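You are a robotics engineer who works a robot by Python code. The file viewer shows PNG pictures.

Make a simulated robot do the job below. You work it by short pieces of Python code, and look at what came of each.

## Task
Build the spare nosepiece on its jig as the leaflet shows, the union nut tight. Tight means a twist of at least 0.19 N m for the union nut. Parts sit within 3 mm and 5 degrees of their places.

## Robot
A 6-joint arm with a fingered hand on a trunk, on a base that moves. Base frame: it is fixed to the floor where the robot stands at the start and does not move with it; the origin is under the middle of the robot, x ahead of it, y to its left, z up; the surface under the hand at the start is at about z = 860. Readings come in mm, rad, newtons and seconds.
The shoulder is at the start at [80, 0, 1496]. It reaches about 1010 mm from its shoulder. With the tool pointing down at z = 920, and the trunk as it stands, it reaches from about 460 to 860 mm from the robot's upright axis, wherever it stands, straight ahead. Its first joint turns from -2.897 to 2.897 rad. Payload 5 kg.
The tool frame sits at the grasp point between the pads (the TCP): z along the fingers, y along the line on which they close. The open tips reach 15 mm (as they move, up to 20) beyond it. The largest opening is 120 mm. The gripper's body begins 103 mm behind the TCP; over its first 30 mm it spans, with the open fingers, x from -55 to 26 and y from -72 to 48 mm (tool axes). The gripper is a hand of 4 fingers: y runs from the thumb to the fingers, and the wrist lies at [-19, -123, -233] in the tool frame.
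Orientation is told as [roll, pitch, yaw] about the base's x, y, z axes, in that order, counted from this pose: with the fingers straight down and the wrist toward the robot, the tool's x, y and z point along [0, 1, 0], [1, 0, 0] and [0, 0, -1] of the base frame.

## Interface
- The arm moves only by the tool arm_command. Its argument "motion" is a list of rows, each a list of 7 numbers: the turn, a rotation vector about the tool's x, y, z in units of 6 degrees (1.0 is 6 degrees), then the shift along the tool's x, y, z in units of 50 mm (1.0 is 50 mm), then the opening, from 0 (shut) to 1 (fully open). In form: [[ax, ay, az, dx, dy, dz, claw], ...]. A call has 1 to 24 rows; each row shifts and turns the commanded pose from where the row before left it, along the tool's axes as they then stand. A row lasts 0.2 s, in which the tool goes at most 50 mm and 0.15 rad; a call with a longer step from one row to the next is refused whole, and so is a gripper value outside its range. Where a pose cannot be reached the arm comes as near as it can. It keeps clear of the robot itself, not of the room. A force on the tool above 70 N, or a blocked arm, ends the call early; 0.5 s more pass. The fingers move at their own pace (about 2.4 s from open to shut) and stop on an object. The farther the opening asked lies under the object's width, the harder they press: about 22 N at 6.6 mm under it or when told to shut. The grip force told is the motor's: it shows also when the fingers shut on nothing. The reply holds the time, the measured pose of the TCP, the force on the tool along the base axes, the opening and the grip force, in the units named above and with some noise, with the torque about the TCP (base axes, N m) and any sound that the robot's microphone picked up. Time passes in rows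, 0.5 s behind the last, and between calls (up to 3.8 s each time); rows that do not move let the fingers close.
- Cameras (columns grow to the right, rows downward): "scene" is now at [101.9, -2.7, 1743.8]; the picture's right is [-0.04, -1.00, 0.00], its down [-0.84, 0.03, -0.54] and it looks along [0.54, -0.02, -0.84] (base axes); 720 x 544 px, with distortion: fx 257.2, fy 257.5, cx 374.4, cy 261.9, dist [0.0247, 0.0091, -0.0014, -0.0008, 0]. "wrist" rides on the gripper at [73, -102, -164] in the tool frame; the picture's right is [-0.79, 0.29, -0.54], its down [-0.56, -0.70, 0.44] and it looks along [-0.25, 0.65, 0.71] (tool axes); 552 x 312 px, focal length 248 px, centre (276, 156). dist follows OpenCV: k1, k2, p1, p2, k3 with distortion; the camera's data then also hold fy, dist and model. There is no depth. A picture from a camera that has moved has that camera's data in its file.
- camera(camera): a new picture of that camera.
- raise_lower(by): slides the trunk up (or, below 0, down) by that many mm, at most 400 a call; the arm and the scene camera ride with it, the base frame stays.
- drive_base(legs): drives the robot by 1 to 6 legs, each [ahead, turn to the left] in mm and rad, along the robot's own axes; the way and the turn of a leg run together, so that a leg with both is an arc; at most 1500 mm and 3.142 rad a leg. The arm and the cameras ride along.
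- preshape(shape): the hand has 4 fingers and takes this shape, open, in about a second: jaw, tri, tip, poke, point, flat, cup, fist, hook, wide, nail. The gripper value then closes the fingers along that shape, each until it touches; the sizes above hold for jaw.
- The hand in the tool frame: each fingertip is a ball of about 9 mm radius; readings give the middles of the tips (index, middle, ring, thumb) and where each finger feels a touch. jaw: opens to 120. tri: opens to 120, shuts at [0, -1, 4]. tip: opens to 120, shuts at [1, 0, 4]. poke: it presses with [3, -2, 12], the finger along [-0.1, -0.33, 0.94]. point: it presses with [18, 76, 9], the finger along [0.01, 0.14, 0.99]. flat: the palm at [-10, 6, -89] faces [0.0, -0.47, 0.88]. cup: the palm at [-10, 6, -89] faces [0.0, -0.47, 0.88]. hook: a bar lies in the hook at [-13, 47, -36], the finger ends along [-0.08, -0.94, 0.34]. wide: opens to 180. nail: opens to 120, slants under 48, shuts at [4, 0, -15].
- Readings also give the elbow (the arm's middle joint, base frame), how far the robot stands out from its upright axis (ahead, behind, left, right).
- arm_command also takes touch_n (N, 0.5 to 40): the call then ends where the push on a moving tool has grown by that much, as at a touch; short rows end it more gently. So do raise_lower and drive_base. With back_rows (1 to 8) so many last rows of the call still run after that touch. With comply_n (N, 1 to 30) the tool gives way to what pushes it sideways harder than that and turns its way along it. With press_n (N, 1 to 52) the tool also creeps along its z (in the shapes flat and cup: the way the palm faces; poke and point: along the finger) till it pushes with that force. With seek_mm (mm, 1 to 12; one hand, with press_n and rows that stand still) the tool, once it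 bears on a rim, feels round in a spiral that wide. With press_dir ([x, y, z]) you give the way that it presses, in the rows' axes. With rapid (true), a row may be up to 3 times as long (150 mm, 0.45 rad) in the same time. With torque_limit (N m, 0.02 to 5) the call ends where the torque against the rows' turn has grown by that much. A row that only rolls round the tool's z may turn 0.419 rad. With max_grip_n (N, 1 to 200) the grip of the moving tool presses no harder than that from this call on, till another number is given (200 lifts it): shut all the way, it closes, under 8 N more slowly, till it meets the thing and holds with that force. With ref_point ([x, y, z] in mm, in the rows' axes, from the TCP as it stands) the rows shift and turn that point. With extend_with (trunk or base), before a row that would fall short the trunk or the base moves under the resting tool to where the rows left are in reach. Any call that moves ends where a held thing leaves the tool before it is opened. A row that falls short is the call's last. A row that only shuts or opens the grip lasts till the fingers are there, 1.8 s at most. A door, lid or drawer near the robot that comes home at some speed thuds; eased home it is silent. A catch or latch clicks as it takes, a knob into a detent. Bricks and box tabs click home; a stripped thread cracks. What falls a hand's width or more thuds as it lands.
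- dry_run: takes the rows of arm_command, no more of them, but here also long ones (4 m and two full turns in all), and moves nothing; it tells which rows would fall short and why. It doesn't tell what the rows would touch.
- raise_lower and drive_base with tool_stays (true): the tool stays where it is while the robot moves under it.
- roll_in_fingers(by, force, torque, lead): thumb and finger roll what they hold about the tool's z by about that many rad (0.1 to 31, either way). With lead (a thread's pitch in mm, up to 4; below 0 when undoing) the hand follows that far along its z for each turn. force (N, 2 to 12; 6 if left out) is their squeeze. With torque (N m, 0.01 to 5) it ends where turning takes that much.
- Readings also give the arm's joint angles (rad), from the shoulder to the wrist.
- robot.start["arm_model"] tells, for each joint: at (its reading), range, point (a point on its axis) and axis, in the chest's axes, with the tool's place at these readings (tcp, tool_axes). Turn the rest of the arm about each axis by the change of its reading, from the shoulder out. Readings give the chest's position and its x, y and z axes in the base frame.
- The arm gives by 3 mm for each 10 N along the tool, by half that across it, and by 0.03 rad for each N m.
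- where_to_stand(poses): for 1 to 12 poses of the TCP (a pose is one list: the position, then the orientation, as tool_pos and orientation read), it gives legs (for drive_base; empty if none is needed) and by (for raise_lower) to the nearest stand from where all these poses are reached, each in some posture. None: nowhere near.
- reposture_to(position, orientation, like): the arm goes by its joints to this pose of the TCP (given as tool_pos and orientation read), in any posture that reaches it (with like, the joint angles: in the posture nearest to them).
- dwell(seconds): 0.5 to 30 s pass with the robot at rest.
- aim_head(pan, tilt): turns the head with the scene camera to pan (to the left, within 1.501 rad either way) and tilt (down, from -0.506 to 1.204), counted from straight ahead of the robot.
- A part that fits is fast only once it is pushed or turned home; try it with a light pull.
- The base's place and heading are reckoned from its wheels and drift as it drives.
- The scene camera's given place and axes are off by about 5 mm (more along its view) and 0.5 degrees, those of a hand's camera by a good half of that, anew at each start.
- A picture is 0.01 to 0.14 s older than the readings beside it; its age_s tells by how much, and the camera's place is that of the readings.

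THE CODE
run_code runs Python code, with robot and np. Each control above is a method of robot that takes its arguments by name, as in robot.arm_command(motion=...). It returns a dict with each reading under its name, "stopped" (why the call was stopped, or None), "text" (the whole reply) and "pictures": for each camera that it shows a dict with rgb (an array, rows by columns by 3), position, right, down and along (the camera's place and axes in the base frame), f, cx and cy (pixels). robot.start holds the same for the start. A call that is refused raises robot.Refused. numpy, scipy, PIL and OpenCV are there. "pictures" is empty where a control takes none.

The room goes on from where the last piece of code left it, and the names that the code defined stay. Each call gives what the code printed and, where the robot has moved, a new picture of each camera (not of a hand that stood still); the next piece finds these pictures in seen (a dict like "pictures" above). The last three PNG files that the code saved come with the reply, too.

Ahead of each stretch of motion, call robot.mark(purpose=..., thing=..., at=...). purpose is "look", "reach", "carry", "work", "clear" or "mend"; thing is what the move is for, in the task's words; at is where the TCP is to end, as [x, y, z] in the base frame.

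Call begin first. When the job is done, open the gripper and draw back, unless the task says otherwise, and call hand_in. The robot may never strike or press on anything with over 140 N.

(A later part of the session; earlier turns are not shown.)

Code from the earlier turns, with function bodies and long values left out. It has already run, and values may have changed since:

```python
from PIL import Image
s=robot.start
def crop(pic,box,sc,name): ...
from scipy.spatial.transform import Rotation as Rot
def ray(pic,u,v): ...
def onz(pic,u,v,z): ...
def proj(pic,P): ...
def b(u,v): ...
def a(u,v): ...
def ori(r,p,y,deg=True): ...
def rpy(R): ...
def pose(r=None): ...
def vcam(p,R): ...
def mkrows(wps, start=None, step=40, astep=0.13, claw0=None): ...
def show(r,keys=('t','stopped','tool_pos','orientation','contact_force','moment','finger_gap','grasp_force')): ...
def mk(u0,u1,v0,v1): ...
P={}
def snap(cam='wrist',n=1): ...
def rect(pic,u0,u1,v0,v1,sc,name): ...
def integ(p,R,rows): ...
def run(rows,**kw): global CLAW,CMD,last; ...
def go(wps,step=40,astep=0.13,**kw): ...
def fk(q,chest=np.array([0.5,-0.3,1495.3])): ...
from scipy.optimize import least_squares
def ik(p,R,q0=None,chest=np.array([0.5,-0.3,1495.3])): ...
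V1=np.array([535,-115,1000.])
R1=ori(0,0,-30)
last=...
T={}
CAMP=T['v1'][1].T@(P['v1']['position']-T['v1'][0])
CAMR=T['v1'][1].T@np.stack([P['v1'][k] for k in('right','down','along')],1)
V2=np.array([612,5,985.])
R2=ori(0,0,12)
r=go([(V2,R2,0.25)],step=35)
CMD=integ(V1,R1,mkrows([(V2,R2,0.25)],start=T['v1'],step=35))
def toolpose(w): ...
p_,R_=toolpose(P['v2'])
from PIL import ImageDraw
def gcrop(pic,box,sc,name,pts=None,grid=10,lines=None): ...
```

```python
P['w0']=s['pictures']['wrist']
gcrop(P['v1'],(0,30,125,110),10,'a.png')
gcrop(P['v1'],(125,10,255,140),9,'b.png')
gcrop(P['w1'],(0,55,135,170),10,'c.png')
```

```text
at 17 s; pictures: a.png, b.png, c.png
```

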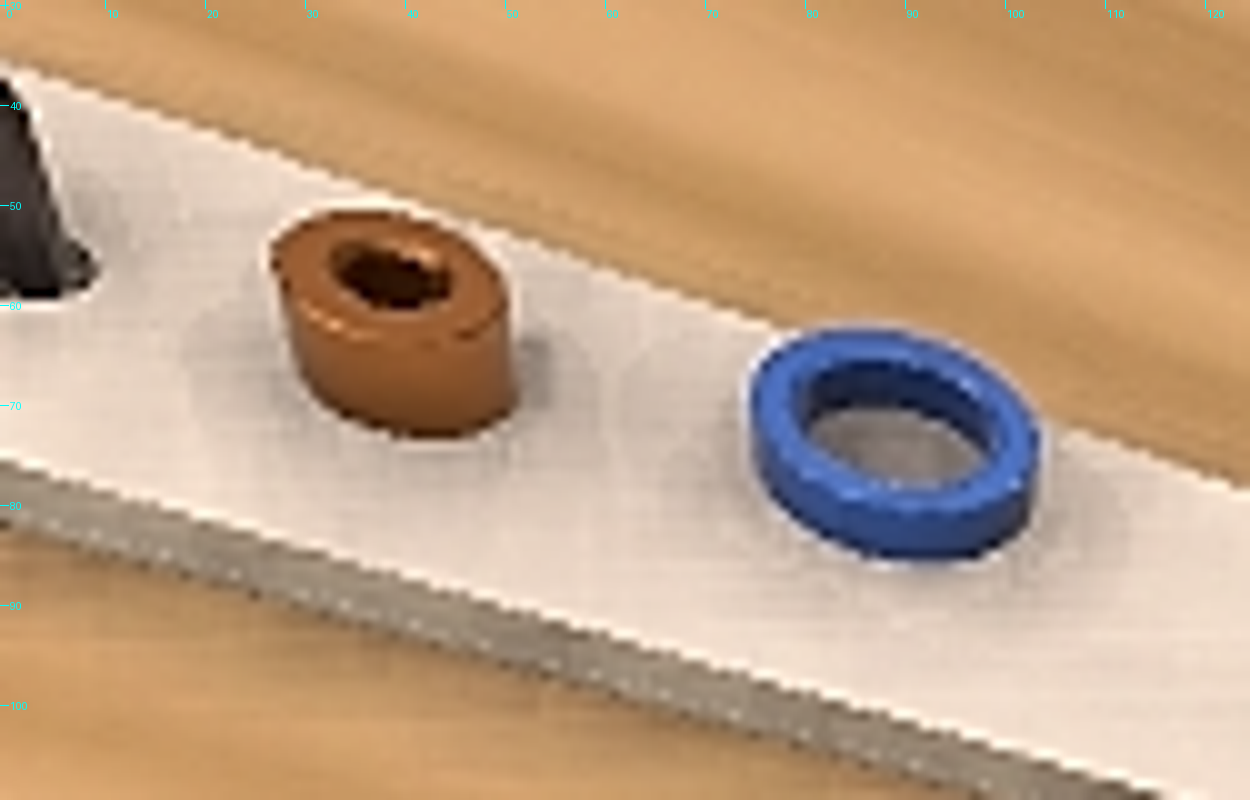

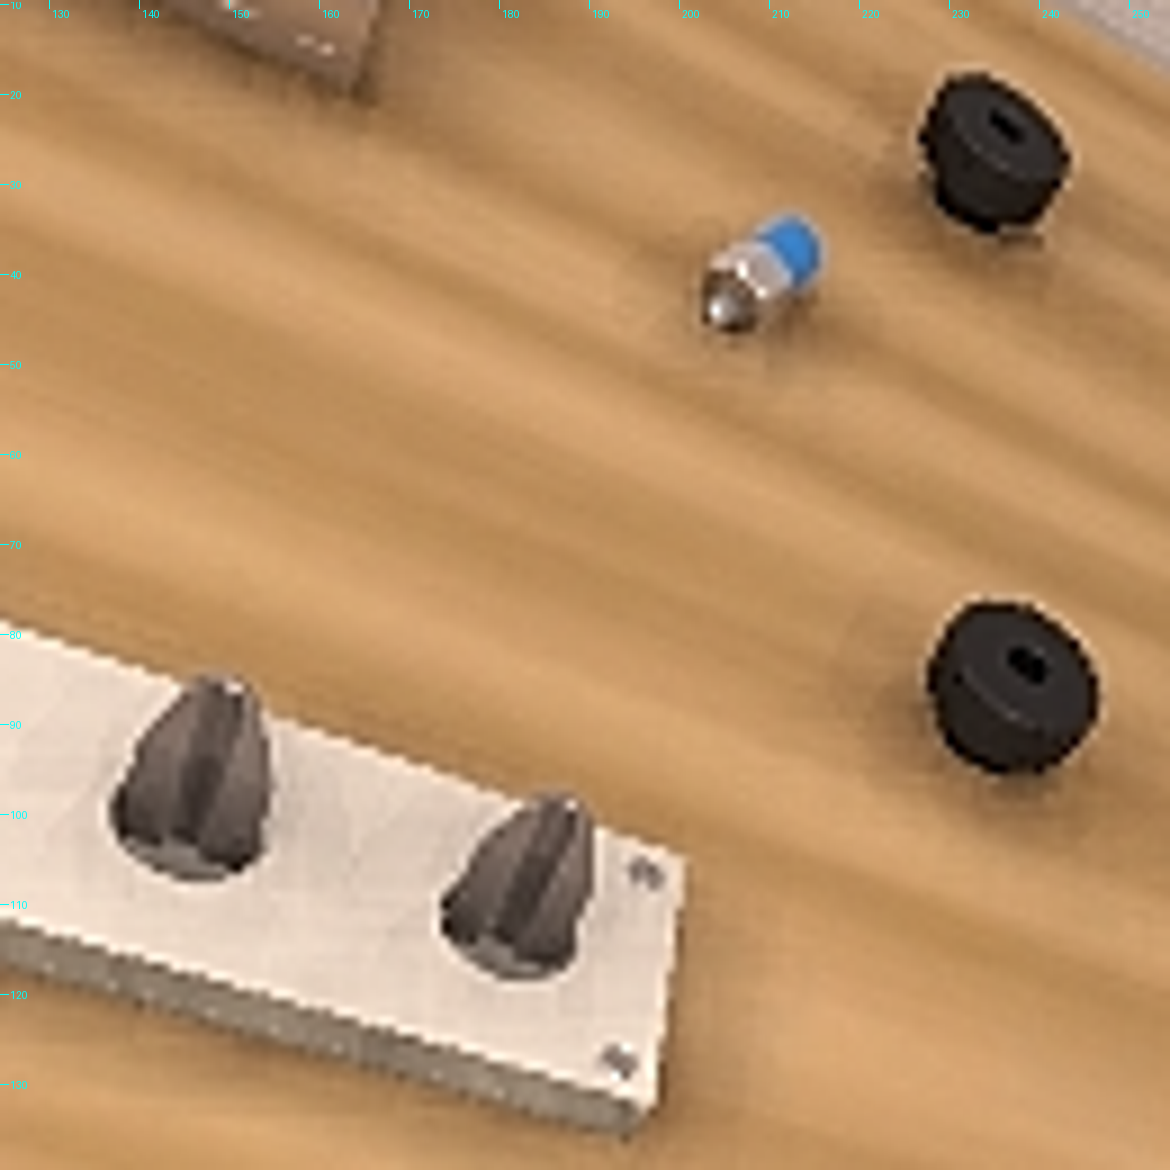

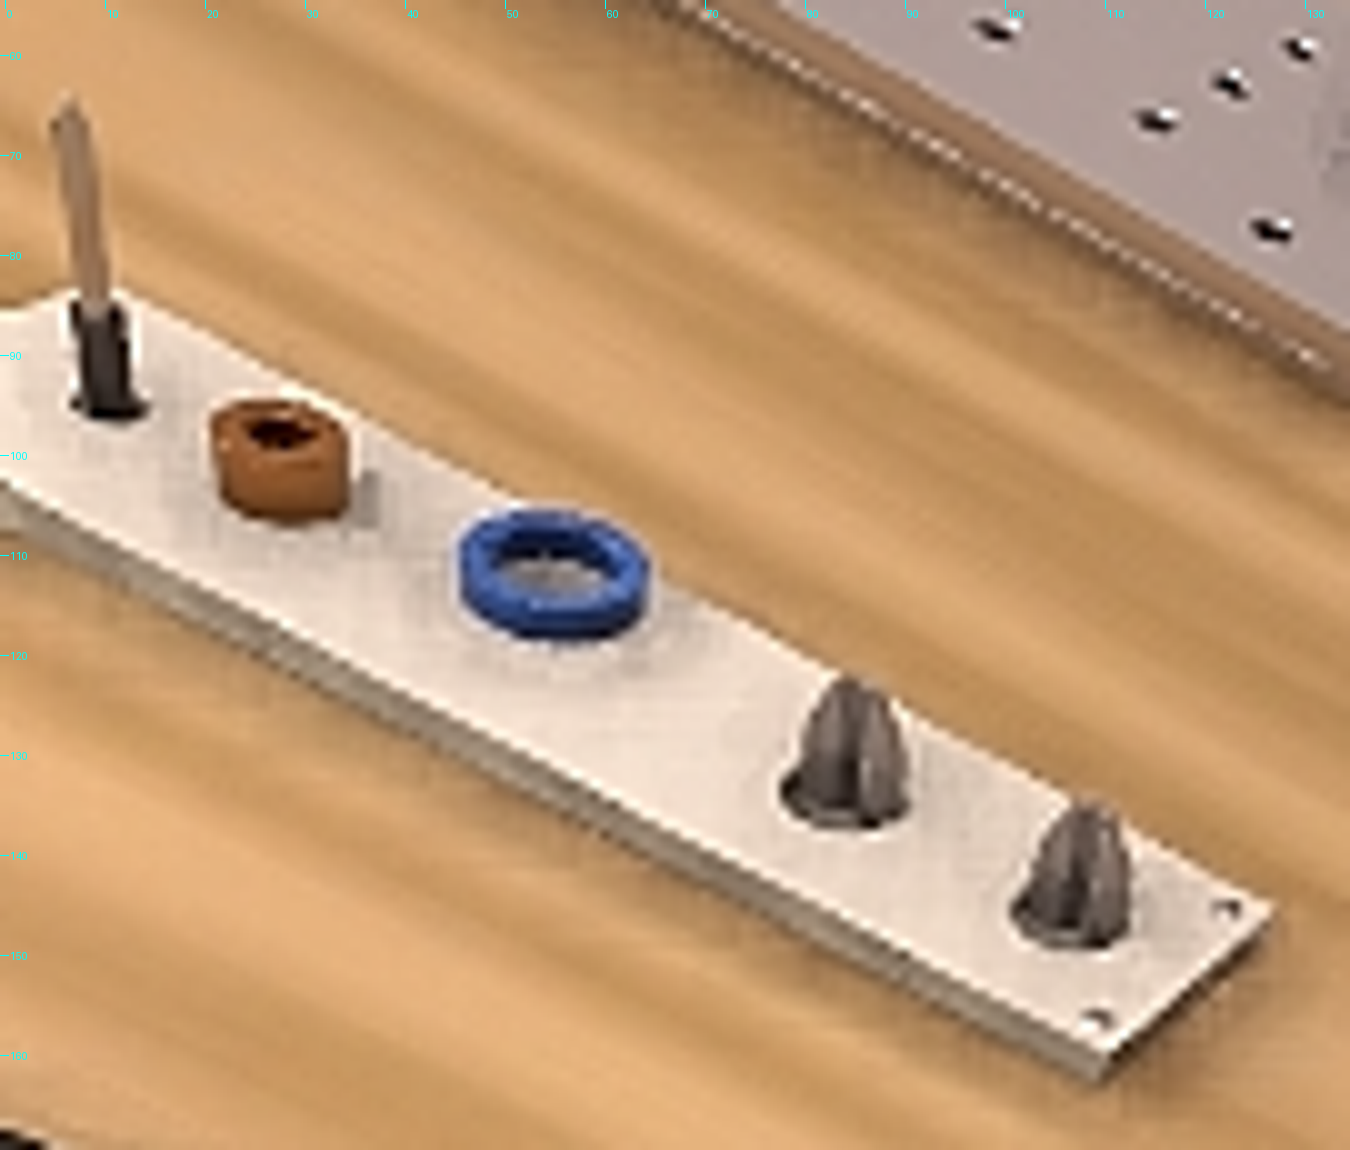

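```python
def px(box,sc,x,y): return (box[0]+x/sc-.5,box[1]+y/sc-.5)
OBS={}
def add(view,box,sc,**kw):
    for k,(x,y) in kw.items(): OBS.setdefault(k,{})[view]=px(box,sc,x,y)
add('v2',(100,205),10,jFL=(732,194),jNL=(262,577),jFR=(1122,632),hole=(820,553),cFL=(735,93),cFR=(1215,630))
add('v1',(0,170),10,jFL=(174,155),jFR=(1019,266),jNR=(838,826),hole=(460,372),cFL=(92,60),cFR=(1143,212))
add('v2',(190,95),10,rFL=(318,222),rNL=(135,322),bittip=(527,93),bithole=(320,372),bush=(505,472),blue=(712,687),bitsh=(381,286),j1tip=(1048,995))
add('v1',(0,30),10,bush=(391,275),blue=(895,418))
add('v1',(125,10),9,rFR=(646,872),rNR=(618,1059),k1=(1026,664),k2=(1005,124),rcFR=(688,860),rcNR=(657,1103),j1tip=(224,682),j2tip=(562,800))
add('w1',(0,55),10,bittip=(68,92),bitsh=(97,310),bithole=(110,403),bush=(279,430),blue=(553,558),rFR=(1226,908),rNR=(1097,1020),rcFR=(1277,908),rcNR=(1103,1056),j1tip=(855,681),j2tip=(1093,805))
def tri(obs,PP=None):
    PP=PP or P
    A=np.zeros((3,3));bb=np.zeros(3)
    for v,(u,w) in obs.items():
        o,d=ray(PP[v],u,w); M=np.eye(3)-np.outer(d,d); A+=M; bb+=M@o
    X=np.linalg.solve(A,bb)
    return X,{v:(proj(PP[v],X)[0]-obs[v]).round(1).tolist() for v in obs}
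for k,o in OBS.items():
    if len(o)>1: print(k,*tri(o))
print(last['fingertips'],proj(P['v2'],[p_+R_@np.array(t) for t in last['fingertips']]))
```

```text
jFL [583.438  57.735 885.154] {'v2': [-0.3, 0.2], 'v1': [0.2, -0.4]}
jFR [575.606  -1.332 887.881] {'v2': [-0.3, 0.2], 'v1': [0.1, -0.4]}
hole [554.846  31.231 920.445] {'v2': [-0.3, 0.2], 'v1': [0.2, -0.4]}
cFL [591.896  64.813 883.401] {'v2': [-0.1, 0.1], 'v1': [0.1, -0.2]}
cFR [583.494 -10.64  882.278] {'v2': [-0.2, 0.2], 'v1': [0.1, -0.3]}
bittip [722.78   99.112 941.788] {'v2': [-0.4, 0.5], 'w1': [0.2, -0.4]}
bithole [723.23   99.271 874.699] {'v2': [-0.4, 0.4], 'w1': [0.3, -0.3]}
bush [721.524  70.886 888.78 ] {'v2': [-0.7, 0.2], 'v1': [1.1, 0.5], 'w1': [0.2, -0.6]}
blue [724.883  29.007 882.804] {'v2': [-0.7, -0.1], 'v1': [1.2, 0.6], 'w1': [0.0, -0.5]}
bitsh [723.864  99.72  895.714] {'v2': [-0.6, 0.6], 'w1': [0.4, -0.5]}
j1tip [710.199 -31.34  902.294] {'v2': [-0.6, -0.0], 'v1': [0.7, 0.6], 'w1': [0.2, -0.6]}
rFR [721.685 -96.8   870.575] {'v1': [-0.1, 0.3], 'w1': [0.1, -0.2]}
rNR [684.641 -92.42  869.771] {'v1': [-0.1, 0.5], 'w1': [0.3, -0.3]}
rcFR [ 727.238 -104.055  869.89 ] {'v1': [-0.0, 0.1], 'w1': [0.1, -0.1]}
rcNR [676.722 -97.867 871.142] {'v1': [-0.2, 0.7], 'w1': [0.3, -0.4]}
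j2tip [707.082 -75.384 899.771] {'v1': [-0.1, 0.3], 'w1': [0.1, -0.2]}
[[0.8, 24.4, 4.8], [-10.8, -3.7, -55.5], [-32.6, -7.7, -64.8], [0.6, -25.5, 3.1]] [[277.644 184.548]
 [329.426 194.005]
 [363.389 211.755]
 [260.497 234.854]]
at 17 s; pictures: none, as the robot has not moved
```

```python
robot.mark(purpose='reach',thing='bit',at=[723,99,909])
V3=np.array([723,99,972.]); R3=ori(0,0,-5)
r=go([(V3,R3,0.25)],step=35)
```

```text
{'t': 18.6, 'stopped': None, 'tool_pos': [724.5, 97.8, 970.8], 'orientation': [0.0, 0.008, -0.091], 'contact_force': [-0.1, 0.5, -0.1], 'moment': [0.03, 0.0, -0.02], 'finger_gap': 28.1, 'grasp_force': 0.0}
at 19 s; pictures: scene, wrist
```

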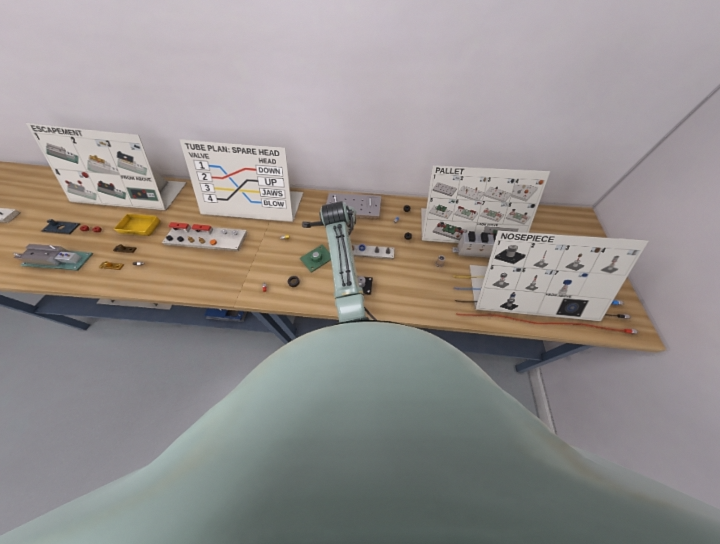

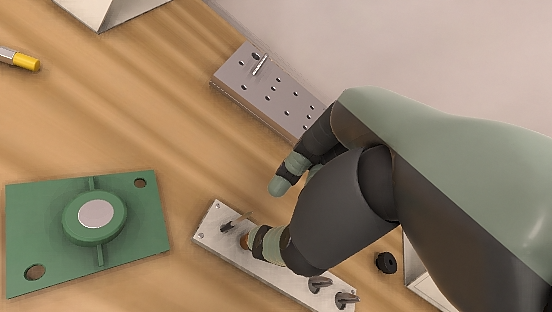

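```python
P['v3']=seen['wrist']; p_,R_=toolpose(P['v3']); print(p_,rpy(R_),CMD[0],rpy(CMD[1]),last['fingertips'])
gcrop(P['v3'],(180,160,310,290),10,'a.png',pts=proj(P['v3'],[tri(OBS[k])[0] for k in('bittip','bitsh','bithole','bush')]+[p_+R_@np.array(t) for t in last['fingertips']]))
gcrop(P['v3'],(0,60,300,312),4,'b.png',grid=20)
```

```text
[724.309  97.597 972.376] [-0.     0.006 -0.089] [723.  99. 972.] [ 0.     0.    -0.087] [[0.8, 24.4, 4.8], [-10.8, -3.7, -55.5], [-32.6, -7.7, -64.8], [-0.5, -25.3, 4.4]]
at 19 s; pictures: a.png, b.png
```

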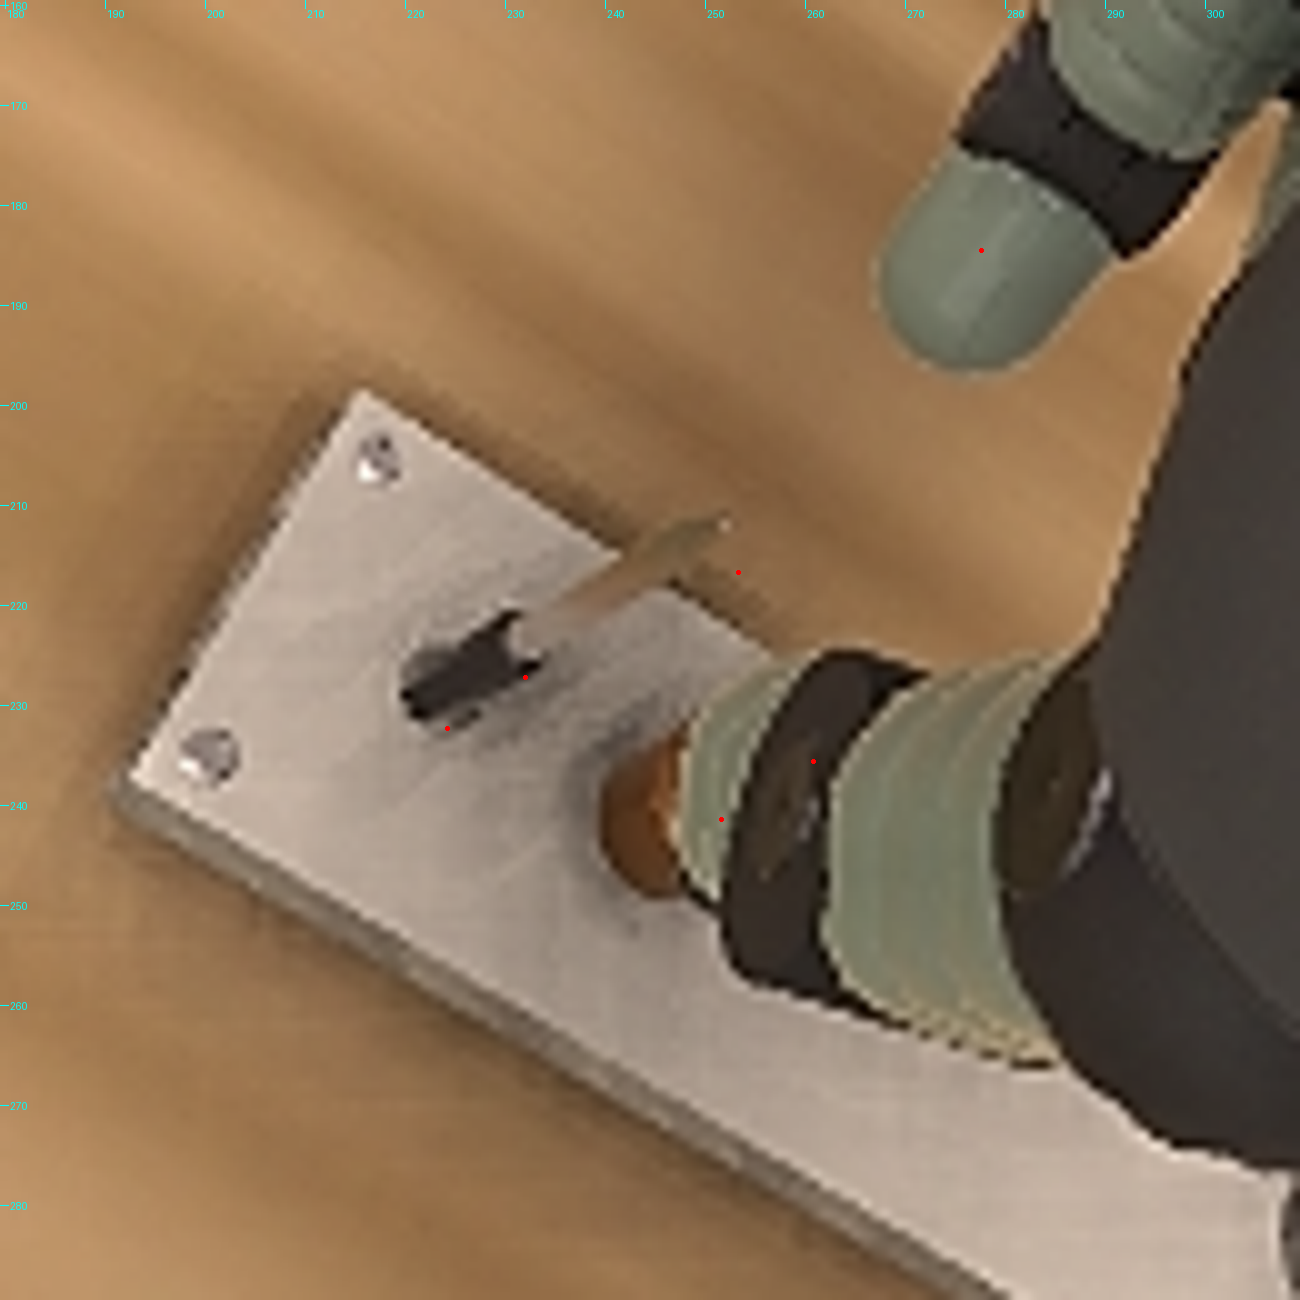

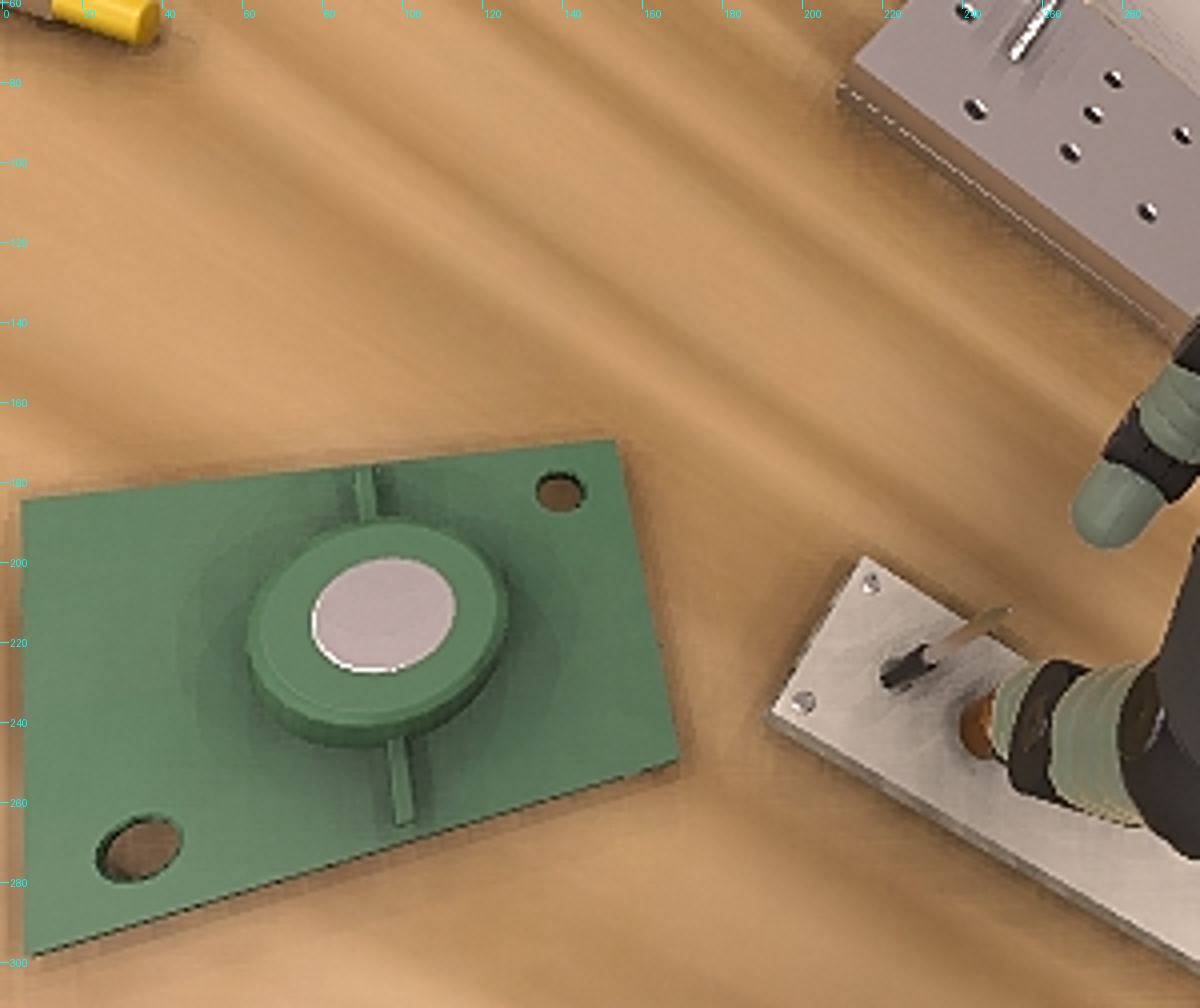

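```python
def sheet(items,name):
    ims=[gcrop(P[v],box,sc,None) for v,box,sc in items]
    W=sum(i.width for i in ims); H=max(i.height for i in ims); S=Image.new('RGB',(W,H)); x=0; offs=[]
    for i in ims: S.paste(i,(x,0)); offs.append(x); x+=i.width
    S.save(name); return offs
print(sheet([('w0',(110,215,260,312),6),('v2',(70,40,195,135),6)],'a.png'))
print(sheet([('w0',(215,125,310,215),7),('w1',(30,15,170,100),6)],'b.png'))
print(sheet([('v2',(235,25,340,130),7),('v3',(205,35,330,145),6)],'c.png'))
```

```text
[0, 900]
[0, 665]
[0, 735]
at 19 s; pictures: a.png, b.png, c.png
```

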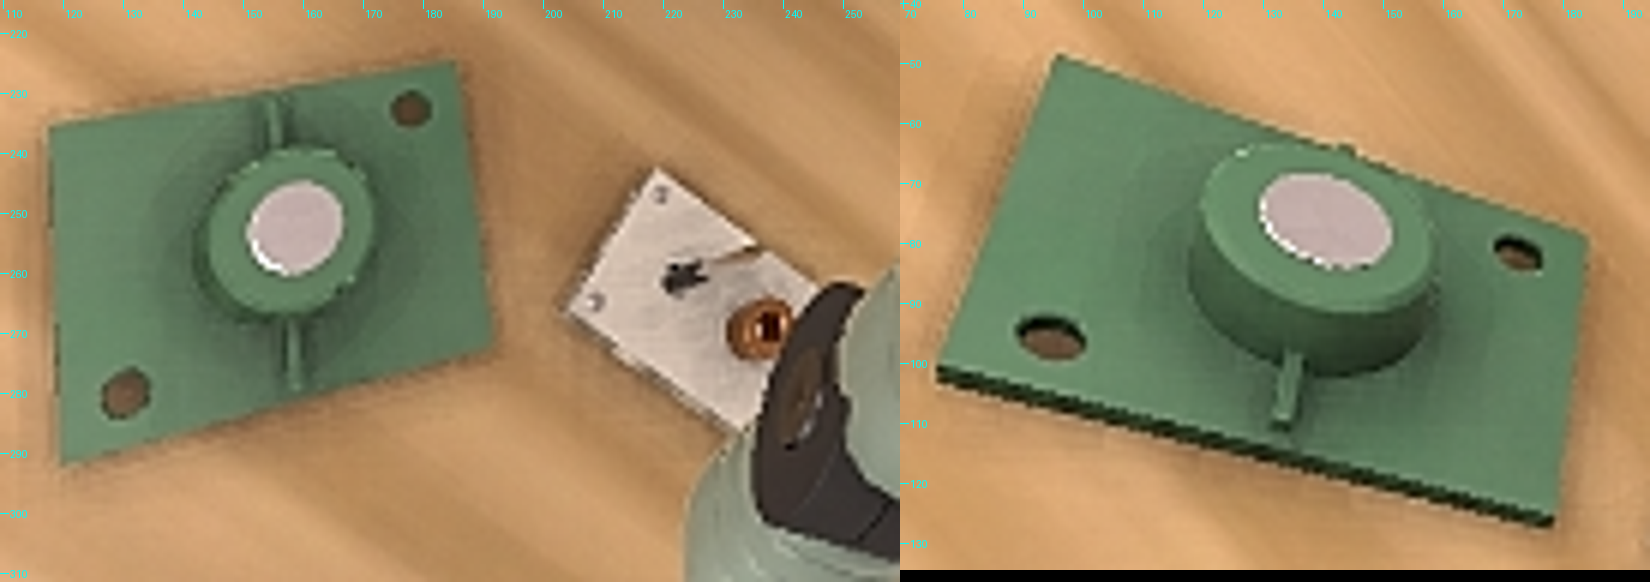

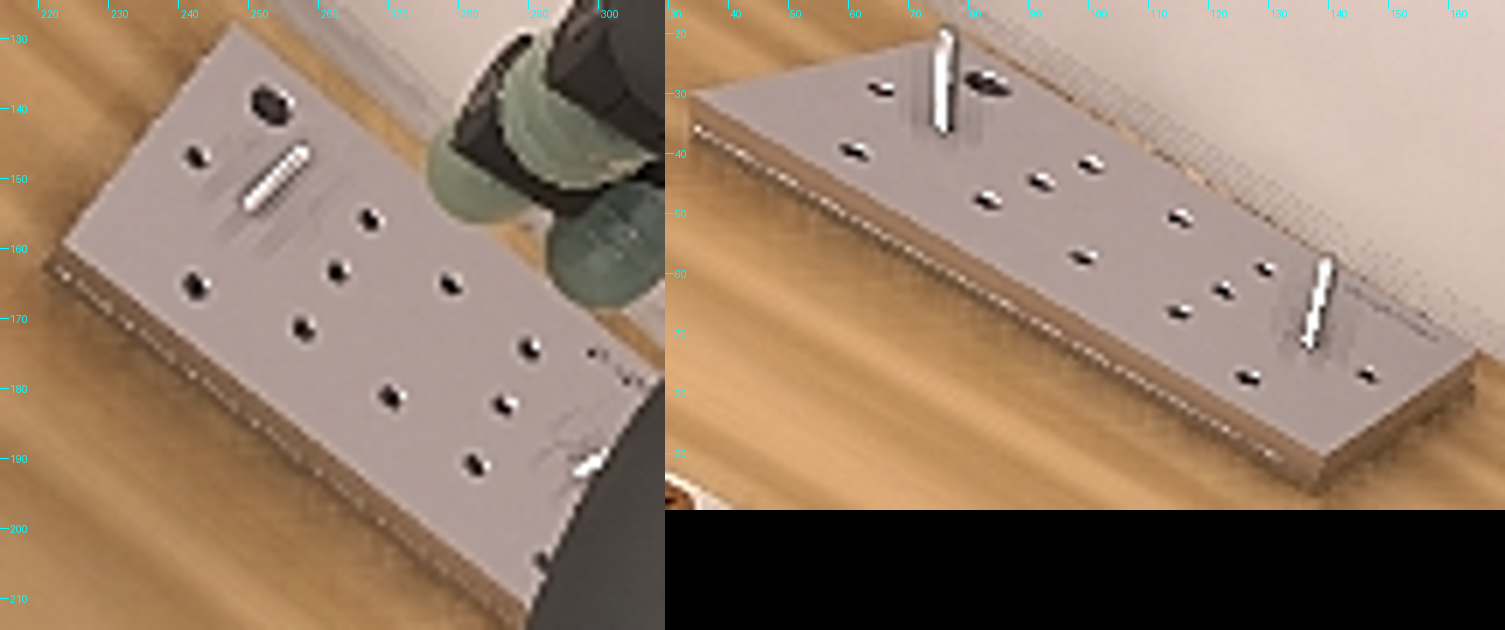

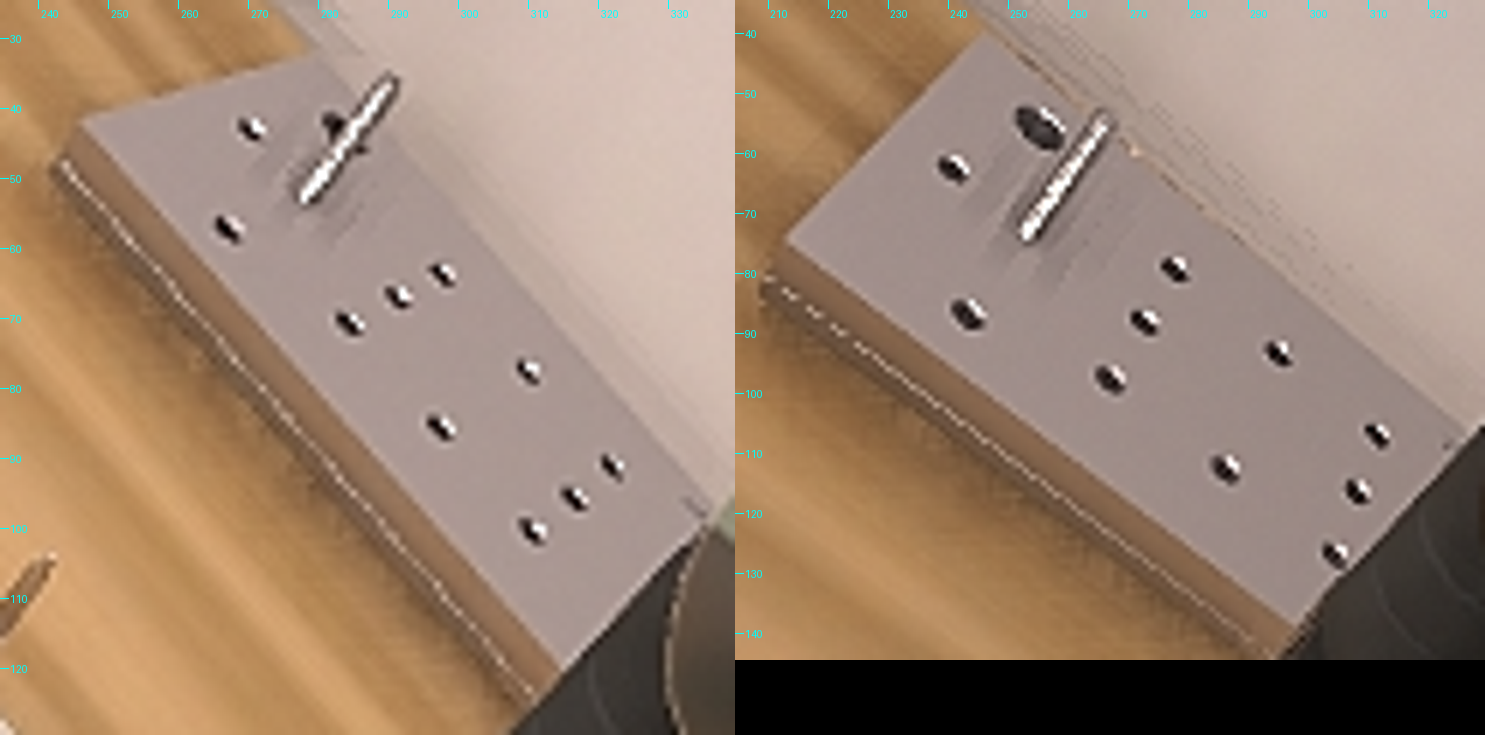

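```python
def addo(view,box,sc,off,**kw): add(view,box,sc,**{k:(x-off,y) for k,(x,y) in kw.items()})
add('w0',(110,215),6,g1=(49,127),g2=(457,60),g3=(496,347),g4=(60,467),gh1=(126,393),gh2=(411,109),gc=(296,227),rFL=(661,194),rNL=(596,302),bush=(770,327),bithole=(680,277),rcFL=(657,167),rcNL=(565,306))
addo('v2',(70,40),6,900,g1=(1058,54),g2=(1591,236),g3=(1556,513),g4=(937,363),gh1=(1051,338),gh2=(1518,254),gc=(1326,220))
add('v3',(0,60),4,g1=(21,501),g2=(616,439),g3=(679,759),g4=(28,957),gh1=(139,849),gh2=(561,492),gc=(383,615))
add('v3',(180,160),10,rFL=(378,460),rNL=(209,757),bittip=(730,520),bitsh=(525,640),bithole=(442,687),rcFL=(361,388),rcNL=(128,775))
add('v2',(190,95),10,rcFL=(322,177),rcNL=(75,308))
add('w0',(215,125),7,p1=(197,157),p2=(197,286),p3=(371,219),p4=(338,272),p5=(304,329),p6=(451,285),p7=(392,397),p8=(530,348),p9=(505,404),p10=(476,465),pc=(64,243))
addo('w1',(30,15),6,665,p1=(881,88),p2=(855,150),p3=(1091,163),p4=(1041,181),p5=(988,200),p6=(1180,217),p7=(1084,257),p8=(1266,268),p9=(1224,290),p10=(1180,311),pc=(692,93))
add('v2',(235,25),7,p1=(252,128),p2=(230,228),p3=(443,273),p4=(399,296),p5=(350,322),p6=(529,370),p7=(441,426),p8=(613,465),p9=(575,497),p10=(534,529),pc=(82,121))
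addo('v3',(205,35),6,735,p1=(954,167),p2=(968,314),p3=(1175,268),p4=(1145,321),p5=(1110,378),p6=(1279,352),p7=(1226,468),p8=(1377,433),p9=(1358,490),p10=(1336,553),pc=(786,238))
HE=np.zeros(8)
def corr(w,he=None,dv=None):
    he=HE if he is None else he
    p,R=toolpose(w)
    if dv is not None: R=Rot.from_rotvec(dv[3:]).as_matrix()@R; p=p+dv[:3]
    M=R@Rot.from_rotvec(he[3:6]).as_matrix()@CAMR
    return dict(rgb=w['rgb'],position=p+R@(CAMP+he[:3]),right=M[:,0],down=M[:,1],along=M[:,2],f=w['f']*(1+he[7]),cx=w['cx']+he[6],cy=w['cy']+he[6],tp=p,tR=R)
def pj(c,X):
    d=np.atleast_2d(X)-c['position']; z=d@c['along']
    return np.stack([d@c['right']/z*c['f']+c['cx'],d@c['down']/z*c['f']+c['cy']],1)
def ba(sp=0.15,sr=0.0004,verbose=True,fix=True):
    keys=[k for k,o in OBS.items() if len(o)>1]; views=sorted({v for k in keys for v in OBS[k]})
    X0=np.array([tri(OBS[k])[0] for k in keys])
    byv={v:([i for i,k in enumerate(keys) if v in OBS[k]],np.array([OBS[k][v] for k in keys if v in OBS[k]])) for v in views}
    nv=len(views)
    sh=np.array([3,3,3,.005,.005,.005,.5,1e-5 if fix else .01]); sv=np.array([sp]*3+[sr]*3)
    def f(x):
        he=x[:8]*sh; dv=x[8:8+6*nv].reshape(-1,6)*sv; X=X0+x[8+6*nv:].reshape(-1,3)
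        res=[x[:8+6*nv]]
        for i,v in enumerate(views):
            res.append(((pj(corr(P[v],he,dv[i]),X[byv[v][0]])-byv[v][1])/0.3).ravel())
        return np.concatenate(res)
    o=least_squares(f,np.zeros(8+6*nv+3*len(keys)),loss='soft_l1',f_scale=2)
    he=o.x[:8]*sh; X=dict(zip(keys,X0+o.x[8+6*nv:].reshape(-1,3))); dv=dict(zip(views,o.x[8:8+6*nv].reshape(-1,6)*sv))
    C=np.linalg.inv(o.jac.T@o.jac)
    print('he',he[:3],np.degrees(he[3:6]),he[6:],'sd',(np.sqrt(np.diag(C))[:8]*sh)[:3],'rms px',np.sqrt(np.mean(o.fun[8+6*nv:]**2))*.3,'cost',o.cost)
    if verbose:
        for v in views: print(v,dv[v][:3],dv[v][3:]*1e3)
        for k in keys: print(k,X[k].round(1),{v:(pj(corr(P[v],he,dv[v]),X[k])[0]-OBS[k][v]).round(1).tolist() for v in OBS[k]})
    return he,X,dv
he,X,dv=ba()
_=ba(verbose=False,fix=False); _=ba(sp=.7,sr=.002,verbose=False)
```

```text
he [ 1.077  1.636 -1.066] [-0.294 -0.081  0.223] [-0.156 -0.   ] sd [0.52  0.665 2.155] rms px 0.13706886885511685 cost 26.881022357403644
v1 [0.039 0.013 0.079] [ 0.056 -0.169  0.007]
v2 [ 0.032  0.075 -0.041] [0.01  0.176 0.366]
v3 [-0.057  0.013 -0.132] [ 0.009  0.223 -0.295]
w0 [-0.004 -0.093  0.092] [-0.274 -0.224 -0.06 ]
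w1 [-0.011 -0.01  -0.002] [ 0.075 -0.083 -0.019]
jFL [589.9  58.5 876.6] {'v2': [-0.0, 0.0], 'v1': [0.0, -0.0]}
jFR [581.3  -2.6 880.1] {'v2': [-0.0, 0.0], 'v1': [0.0, -0.0]}
hole [559.8  31.2 913.8] {'v2': [0.1, -0.1], 'v1': [-0.0, 0.1]}
cFL [598.8  65.8 874.5] {'v2': [0.1, -0.1], 'v1': [-0.0, 0.1]}
cFR [589.5 -12.3 874.3] {'v2': [0.0, -0.0], 'v1': [-0.0, 0.0]}
rFL [751.9 117.1 872.6] {'v2': [0.3, 0.0], 'w0': [-0.1, 0.2], 'v3': [-0.2, -0.0]}
rNL [714.  121.6 873. ] {'v2': [0.0, 0.0], 'w0': [0.0, 0.1], 'v3': [-0.0, -0.1]}
bittip [730.6 100.4 940.5] {'v2': [0.0, -0.2], 'w1': [0.1, 0.0], 'v3': [-0.1, 0.1]}
bithole [731.1 100.3 872.8] {'v2': [0.1, -0.3], 'w1': [0.2, 0.1], 'w0': [-0.5, 0.5], 'v3': [0.1, -0.1]}
bush [727.4  70.5 888.2] {'v2': [-0.1, 0.3], 'v1': [-0.0, -0.3], 'w1': [-0.1, 0.1], 'w0': [0.0, -0.1]}
blue [730.6  28.3 882.4] {'v2': [-0.1, -0.1], 'v1': [0.1, -0.1], 'w1': [-0.1, 0.1]}
bitsh [730.7 100.4 895. ] {'v2': [0.0, 0.1], 'w1': [0.1, -0.2], 'v3': [-0.1, 0.0]}
j1tip [715.  -32.6 902.7] {'v2': [0.1, -0.0], 'v1': [-0.1, 0.0], 'w1': [0.0, 0.0]}
rFR [724.4 -98.8 873.8] {'v1': [0.0, -0.1], 'w1': [-0.1, 0.2]}
rNR [687.3 -94.2 873.1] {'v1': [0.0, -0.0], 'w1': [-0.0, 0.0]}
rcFR [ 729.9 -106.1  873. ] {'v1': [0.1, -0.3], 'w1': [-0.1, 0.3]}
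rcNR [679.4 -99.6 874.6] {'v1': [-0.0, 0.1], 'w1': [0.1, -0.1]}
j2tip [709.9 -77.3 902.6] {'v1': [0.0, -0.2], 'w1': [-0.1, 0.2]}
g1 [691.4 282.7 867.3] {'w0': [0.1, -0.1], 'v2': [-0.3, -0.1], 'v3': [0.1, 0.1]}
g2 [759.8 196.  867.6] {'w0': [-0.1, 0.0], 'v2': [-0.1, 0.0], 'v3': [0.1, -0.0]}
g3 [691.4 143.4 869.1] {'w0': [-0.3, -0.0], 'v2': [-0.1, -0.0], 'v3': [0.2, 0.0]}
g4 [624.  229.4 867.4] {'w0': [0.4, -0.1], 'v2': [0.1, 0.2], 'v3': [-0.3, -0.0]}
gh1 [643.3 226.2 866.6] {'w0': [-0.2, 0.2], 'v2': [0.1, -0.0], 'v3': [0.0, -0.1]}
gh2 [740.2 200.3 866.7] {'w0': [0.0, 0.1], 'v2': [0.2, 0.0], 'v3': [-0.2, -0.0]}
gc [691.6 213.4 889.6] {'w0': [-0.1, 0.1], 'v2': [-0.1, -0.0], 'v3': [0.1, -0.0]}
rcFL [759.  122.2 872.6] {'w0': [-0.0, 0.1], 'v3': [-0.1, -0.0], 'v2': [0.2, 0.0]}
rcNL [709.7 128.5 871.3] {'w0': [0.6, 0.2], 'v3': [-0.2, -0.2], 'v2': [-0.1, 0.0]}
p1 [987.2 174.2 884.5] {'w0': [0.1, -0.1], 'w1': [0.0, -0.3], 'v2': [-0.0, 0.1], 'v3': [-0.1, 0.1]}
p2 [939.6 152.9 884.3] {'w0': [0.1, -0.0], 'w1': [0.1, -0.1], 'v2': [-0.2, -0.0], 'v3': [0.1, 0.0]}
p3 [1010.3  105.5  884.6] {'w0': [0.1, -0.2], 'w1': [-0.1, 0.1], 'v2': [0.0, -0.0], 'v3': [0.0, 0.1]}
p4 [980.4 108.4 884.6] {'w0': [0.3, -0.1], 'w1': [-0.1, -0.0], 'v2': [-0.1, 0.0], 'v3': [-0.0, 0.1]}
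p5 [951.  111.5 884. ] {'w0': [0.2, -0.3], 'w1': [-0.1, -0.0], 'v2': [-0.2, 0.0], 'v3': [0.1, 0.2]}
p6 [1006.3   65.6  884.8] {'w0': [0.2, -0.2], 'w1': [-0.0, -0.0], 'v2': [-0.2, -0.1], 'v3': [0.0, 0.2]}
p7 [946.4  71.7 884.6] {'w0': [0.1, -0.1], 'w1': [0.1, -0.2], 'v2': [-0.0, 0.0], 'v3': [-0.1, 0.1]}
p8 [1002.2   26.1  885.1] {'w0': [0.1, -0.0], 'w1': [0.0, 0.0], 'v2': [-0.2, -0.1], 'v3': [0.1, 0.0]}
p9 [972.5  28.8 884.9] {'w0': [0.0, -0.0], 'w1': [0.2, -0.1], 'v2': [-0.1, -0.1], 'v3': [-0.0, 0.2]}
p10 [942.4  31.9 885.1] {'w0': [0.2, -0.2], 'w1': [-0.1, -0.1], 'v2': [-0.1, 0.1], 'v3': [0.0, 0.1]}
pc [925.2 199.2 883.6] {'w0': [0.1, -0.2], 'w1': [0.1, -0.1], 'v2': [-0.2, -0.1], 'v3': [0.0, 0.2]}
he [ 0.988  1.7   -1.023] [-0.314 -0.097  0.235] [-0.117 -0.001] sd [0.543 0.675 2.156] rms px 0.13635838014675639 cost 26.724517545360328
he [0.202 1.447 0.209] [-0.152 -0.041  0.25 ] [ 0.046 -0.   ] sd [1.449 1.603 2.792] rms px 0.11855038348521496 cost 19.202647744904027
at 19 s; pictures: none, as the robot has not moved
```

```python
GROUPS=[['jFL','jFR','jNL','jNR'],['cFL','cFR'],['rFL','rNL','rFR','rNR'],['rcFL','rcNL','rcFR','rcNR','bithole'],['g1','g2','g3','g4'],['p%d'%i for i in range(1,11)]]
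TIPOBS=[]
def ba(sp=0.15,sr=0.0005,verbose=True,fix=True):
    keys=[k for k,o in OBS.items() if len(o)>1]; views=sorted({v for k in keys for v in OBS[k]})
    X0=np.array([tri(OBS[k])[0] for k in keys])
    byv={v:([i for i,k in enumerate(keys) if v in OBS[k]],np.array([OBS[k][v] for k in keys if v in OBS[k]])) for v in views}
    nv=len(views); G=[[keys.index(k) for k in g if k in keys] for g in GROUPS]
    sh=np.array([3,3,3,.005,.005,.005,.5,1e-5 if fix else .01]); sv=np.array([sp]*3+[sr]*3)
    def f(x):
        he=x[:8]*sh; dv=x[8:8+6*nv].reshape(-1,6)*sv; X=X0+x[8+6*nv:].reshape(-1,3)
        res=[x[:8+6*nv]]
        for i,v in enumerate(views):
            res.append(((pj(corr(P[v],he,dv[i]),X[byv[v][0]])-byv[v][1])/0.25).ravel())
        for g in G:
            if g: res.append((X[g,2]-X[g,2].mean())/0.15)
        c=corr(P[views[0]],he)
        for t,uv,sg in TIPOBS: res.append((pj(c,c['tp']+c['tR']@np.array(t))[0]-uv)/sg)
        return np.concatenate(res)
    o=least_squares(f,np.zeros(8+6*nv+3*len(keys)),loss='soft_l1',f_scale=2)
    he=o.x[:8]*sh; X=dict(zip(keys,X0+o.x[8+6*nv:].reshape(-1,3))); dv=dict(zip(views,o.x[8:8+6*nv].reshape(-1,6)*sv))
    C=np.linalg.inv(o.jac.T@o.jac)
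    print('he',he[:3],np.degrees(he[3:6]),he[6:],'sd',(np.sqrt(np.diag(C))[:8]*sh)[:3],'rms px',np.sqrt(np.mean(o.fun[8+6*nv:]**2))*.25,'cost',o.cost)
    if verbose:
        for v in views: print(v,dv[v][:3],dv[v][3:]*1e3)
        for k in keys:
            if k[0] not in 'pg': print(k,X[k].round(1),{v:(pj(corr(P[v],he,dv[v]),X[k])[0]-OBS[k][v]).round(1).tolist() for v in OBS[k]})
    return he,X,dv
HE,X,dv=ba()
c=corr(P['v3'])
def circ(c,X,r,n=40):
    # outline of a ball
    d=X-c['position']; d/=np.linalg.norm(d); a_=np.cross(d,[0,0,1]); a_/=np.linalg.norm(a_); b_=np.cross(d,a_)
    t=np.linspace(0,2*np.pi,n)[:,None]; return pj(c,X+r*(np.cos(t)*a_+np.sin(t)*b_))
tips=[c['tp']+c['tR']@np.array(t) for t in last['fingertips']]
print(pj(c,np.array(tips)))
gcrop(P['v3'],(200,160,310,270),10,'a.png',lines=[circ(c,tips[0],9),circ(c,tips[3],9)],pts=pj(c,np.array([X['bittip'],X['bitsh'],X['bithole']])))
```

```text
he [ 0.814  1.782 -2.04 ] [-0.283 -0.024  0.241] [-0.338 -0.   ] sd [0.516 0.652 2.144] rms px 0.13761875936049167 cost 42.47724006547989
v1 [0.056 0.05  0.07 ] [ 0.161 -0.253  0.041]
v2 [ 0.034  0.152 -0.035] [0.216 0.318 0.604]
v3 [-0.08  -0.023 -0.131] [-0.018  0.394 -0.49 ]
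w0 [-0.002 -0.114  0.102] [-0.546 -0.452 -0.093]
w1 [-0.009 -0.057 -0.01 ] [-0.005 -0.098 -0.077]
jFL [589.3  58.1 879.2] {'v2': [0.1, 0.2], 'v1': [-0.1, -0.1]}
jFR [581.9  -3.  879.3] {'v2': [-0.2, -0.1], 'v1': [0.2, 0.0]}
hole [559.8  31.  914.8] {'v2': [0.1, -0.0], 'v1': [-0.0, 0.1]}
cFL [598.9  65.7 875.4] {'v2': [0.1, -0.1], 'v1': [0.0, 0.1]}
cFR [589.4 -12.5 875.4] {'v2': [0.0, 0.0], 'v1': [-0.0, -0.0]}
rFL [751.6 116.8 874. ] {'v2': [0.3, -0.1], 'w0': [-0.1, 0.2], 'v3': [-0.1, -0.0]}
rNL [714.  121.3 874.1] {'v2': [-0.0, 0.0], 'w0': [-0.0, 0.1], 'v3': [-0.0, -0.1]}
bittip [730.5 100.  941.6] {'v2': [0.0, -0.2], 'w1': [0.1, 0.0], 'v3': [-0.1, 0.1]}
bithole [731.  100.  873.8] {'v2': [0.1, -0.2], 'w1': [0.2, 0.1], 'w0': [-0.5, 0.5], 'v3': [0.0, -0.1]}
bush [727.3  70.2 889.3] {'v2': [-0.1, 0.3], 'v1': [0.0, -0.2], 'w1': [-0.1, 0.1], 'w0': [0.0, -0.1]}
blue [730.6  28.  883.4] {'v2': [-0.1, -0.1], 'v1': [0.2, -0.1], 'w1': [-0.1, 0.1]}
bitsh [730.6 100.1 896.1] {'v2': [0.0, 0.1], 'w1': [0.1, -0.2], 'v3': [-0.1, 0.0]}
j1tip [715.  -32.9 903.6] {'v2': [0.1, -0.0], 'v1': [-0.1, 0.1], 'w1': [0.0, -0.0]}
rFR [724.7 -99.2 874.1] {'v1': [-0.0, -0.1], 'w1': [0.0, 0.2]}
rNR [687.2 -94.6 874.1] {'v1': [0.0, 0.0], 'w1': [-0.0, -0.0]}
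rcFR [ 729.9 -106.5  873.8] {'v1': [0.1, -0.2], 'w1': [-0.1, 0.3]}
rcNR [ 680.3 -100.1  873.8] {'v1': [-0.3, 0.1], 'w1': [0.4, 0.0]}
j2tip [709.9 -77.6 903.4] {'v1': [0.0, -0.1], 'w1': [-0.1, 0.2]}
rcFL [758.8 121.8 873.8] {'w0': [-0.0, 0.1], 'v3': [-0.1, -0.0], 'v2': [0.2, 0.0]}
rcNL [709.2 128.3 873.7] {'w0': [0.7, 0.4], 'v3': [-0.0, -0.0], 'v2': [-0.1, -0.3]}
[[275.122 187.433]
 [326.36  197.636]
 [360.176 215.242]
 [258.425 239.04 ]]
at 19 s; pictures: a.png
```

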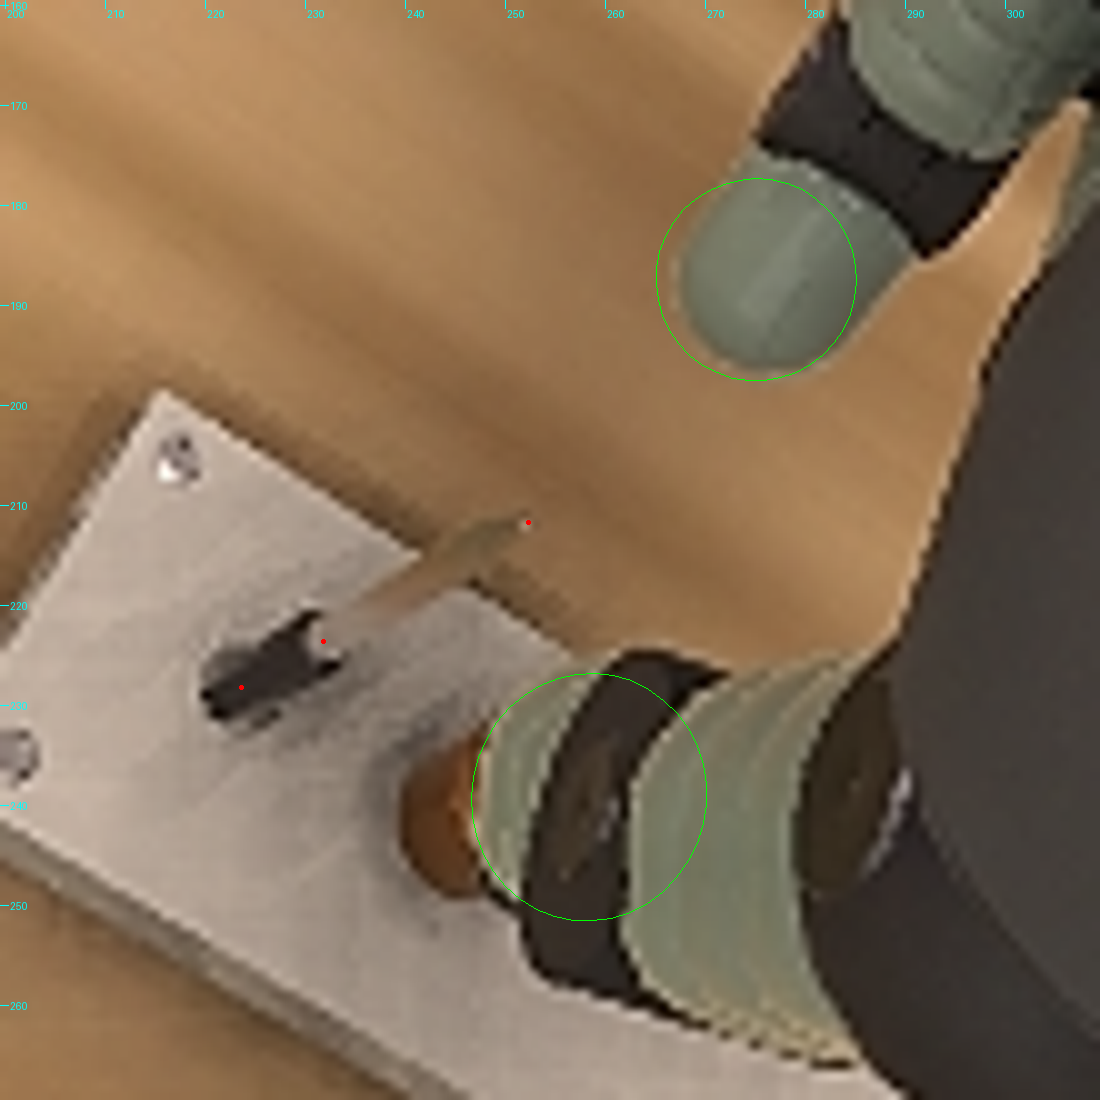

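```python
TIPOBS=[([0.8,24.4,4.8],(276.6,186.6),0.8)]
HE,X,dv=ba(verbose=False)
for k in('bittip','bitsh','bithole','hole','bush','blue','j1tip','j2tip','cFL'): print(k,X[k])
PIN=np.array([0.5,0,4.3])
Rg=ori(0,0,-5)
tgt=np.array([*X['bitsh'][:2],904.])-Rg@PIN; print(tgt)
err=p_-CMD[0]
r=go([(np.r_[tgt[:2]-err[:2]*.5,950],Rg,0.2,20),(tgt-err*.5,Rg,0.18,14)])
```

```text
he [ 0.888  1.681 -0.384] [-0.261 -0.032  0.22 ] [-0.304 -0.   ] sd [0.456 0.614 1.028] rms px 0.1379626190872678 cost 42.879275548498214
bittip [730.267 100.212 939.92 ]
bitsh [730.419 100.241 894.454]
bithole [730.797 100.211 872.114]
hole [559.574  31.164 913.445]
bush [727.054  70.438 887.694]
blue [730.376  28.246 881.726]
j1tip [714.811 -32.63  901.945]
j2tip [709.791 -77.382 901.749]
cFL [598.548  65.771 874.13 ]
[730.376  99.743 908.3  ]
{'t': 20.6, 'stopped': None, 'tool_pos': [730.2, 100.7, 908.3], 'orientation': [0.0, 0.008, -0.091], 'contact_force': [-1.1, 0.0, -0.6], 'moment': [0.0, -0.05, 0.0], 'finger_gap': 23.2, 'grasp_force': 0.0}
at 21 s; pictures: scene, wrist
```

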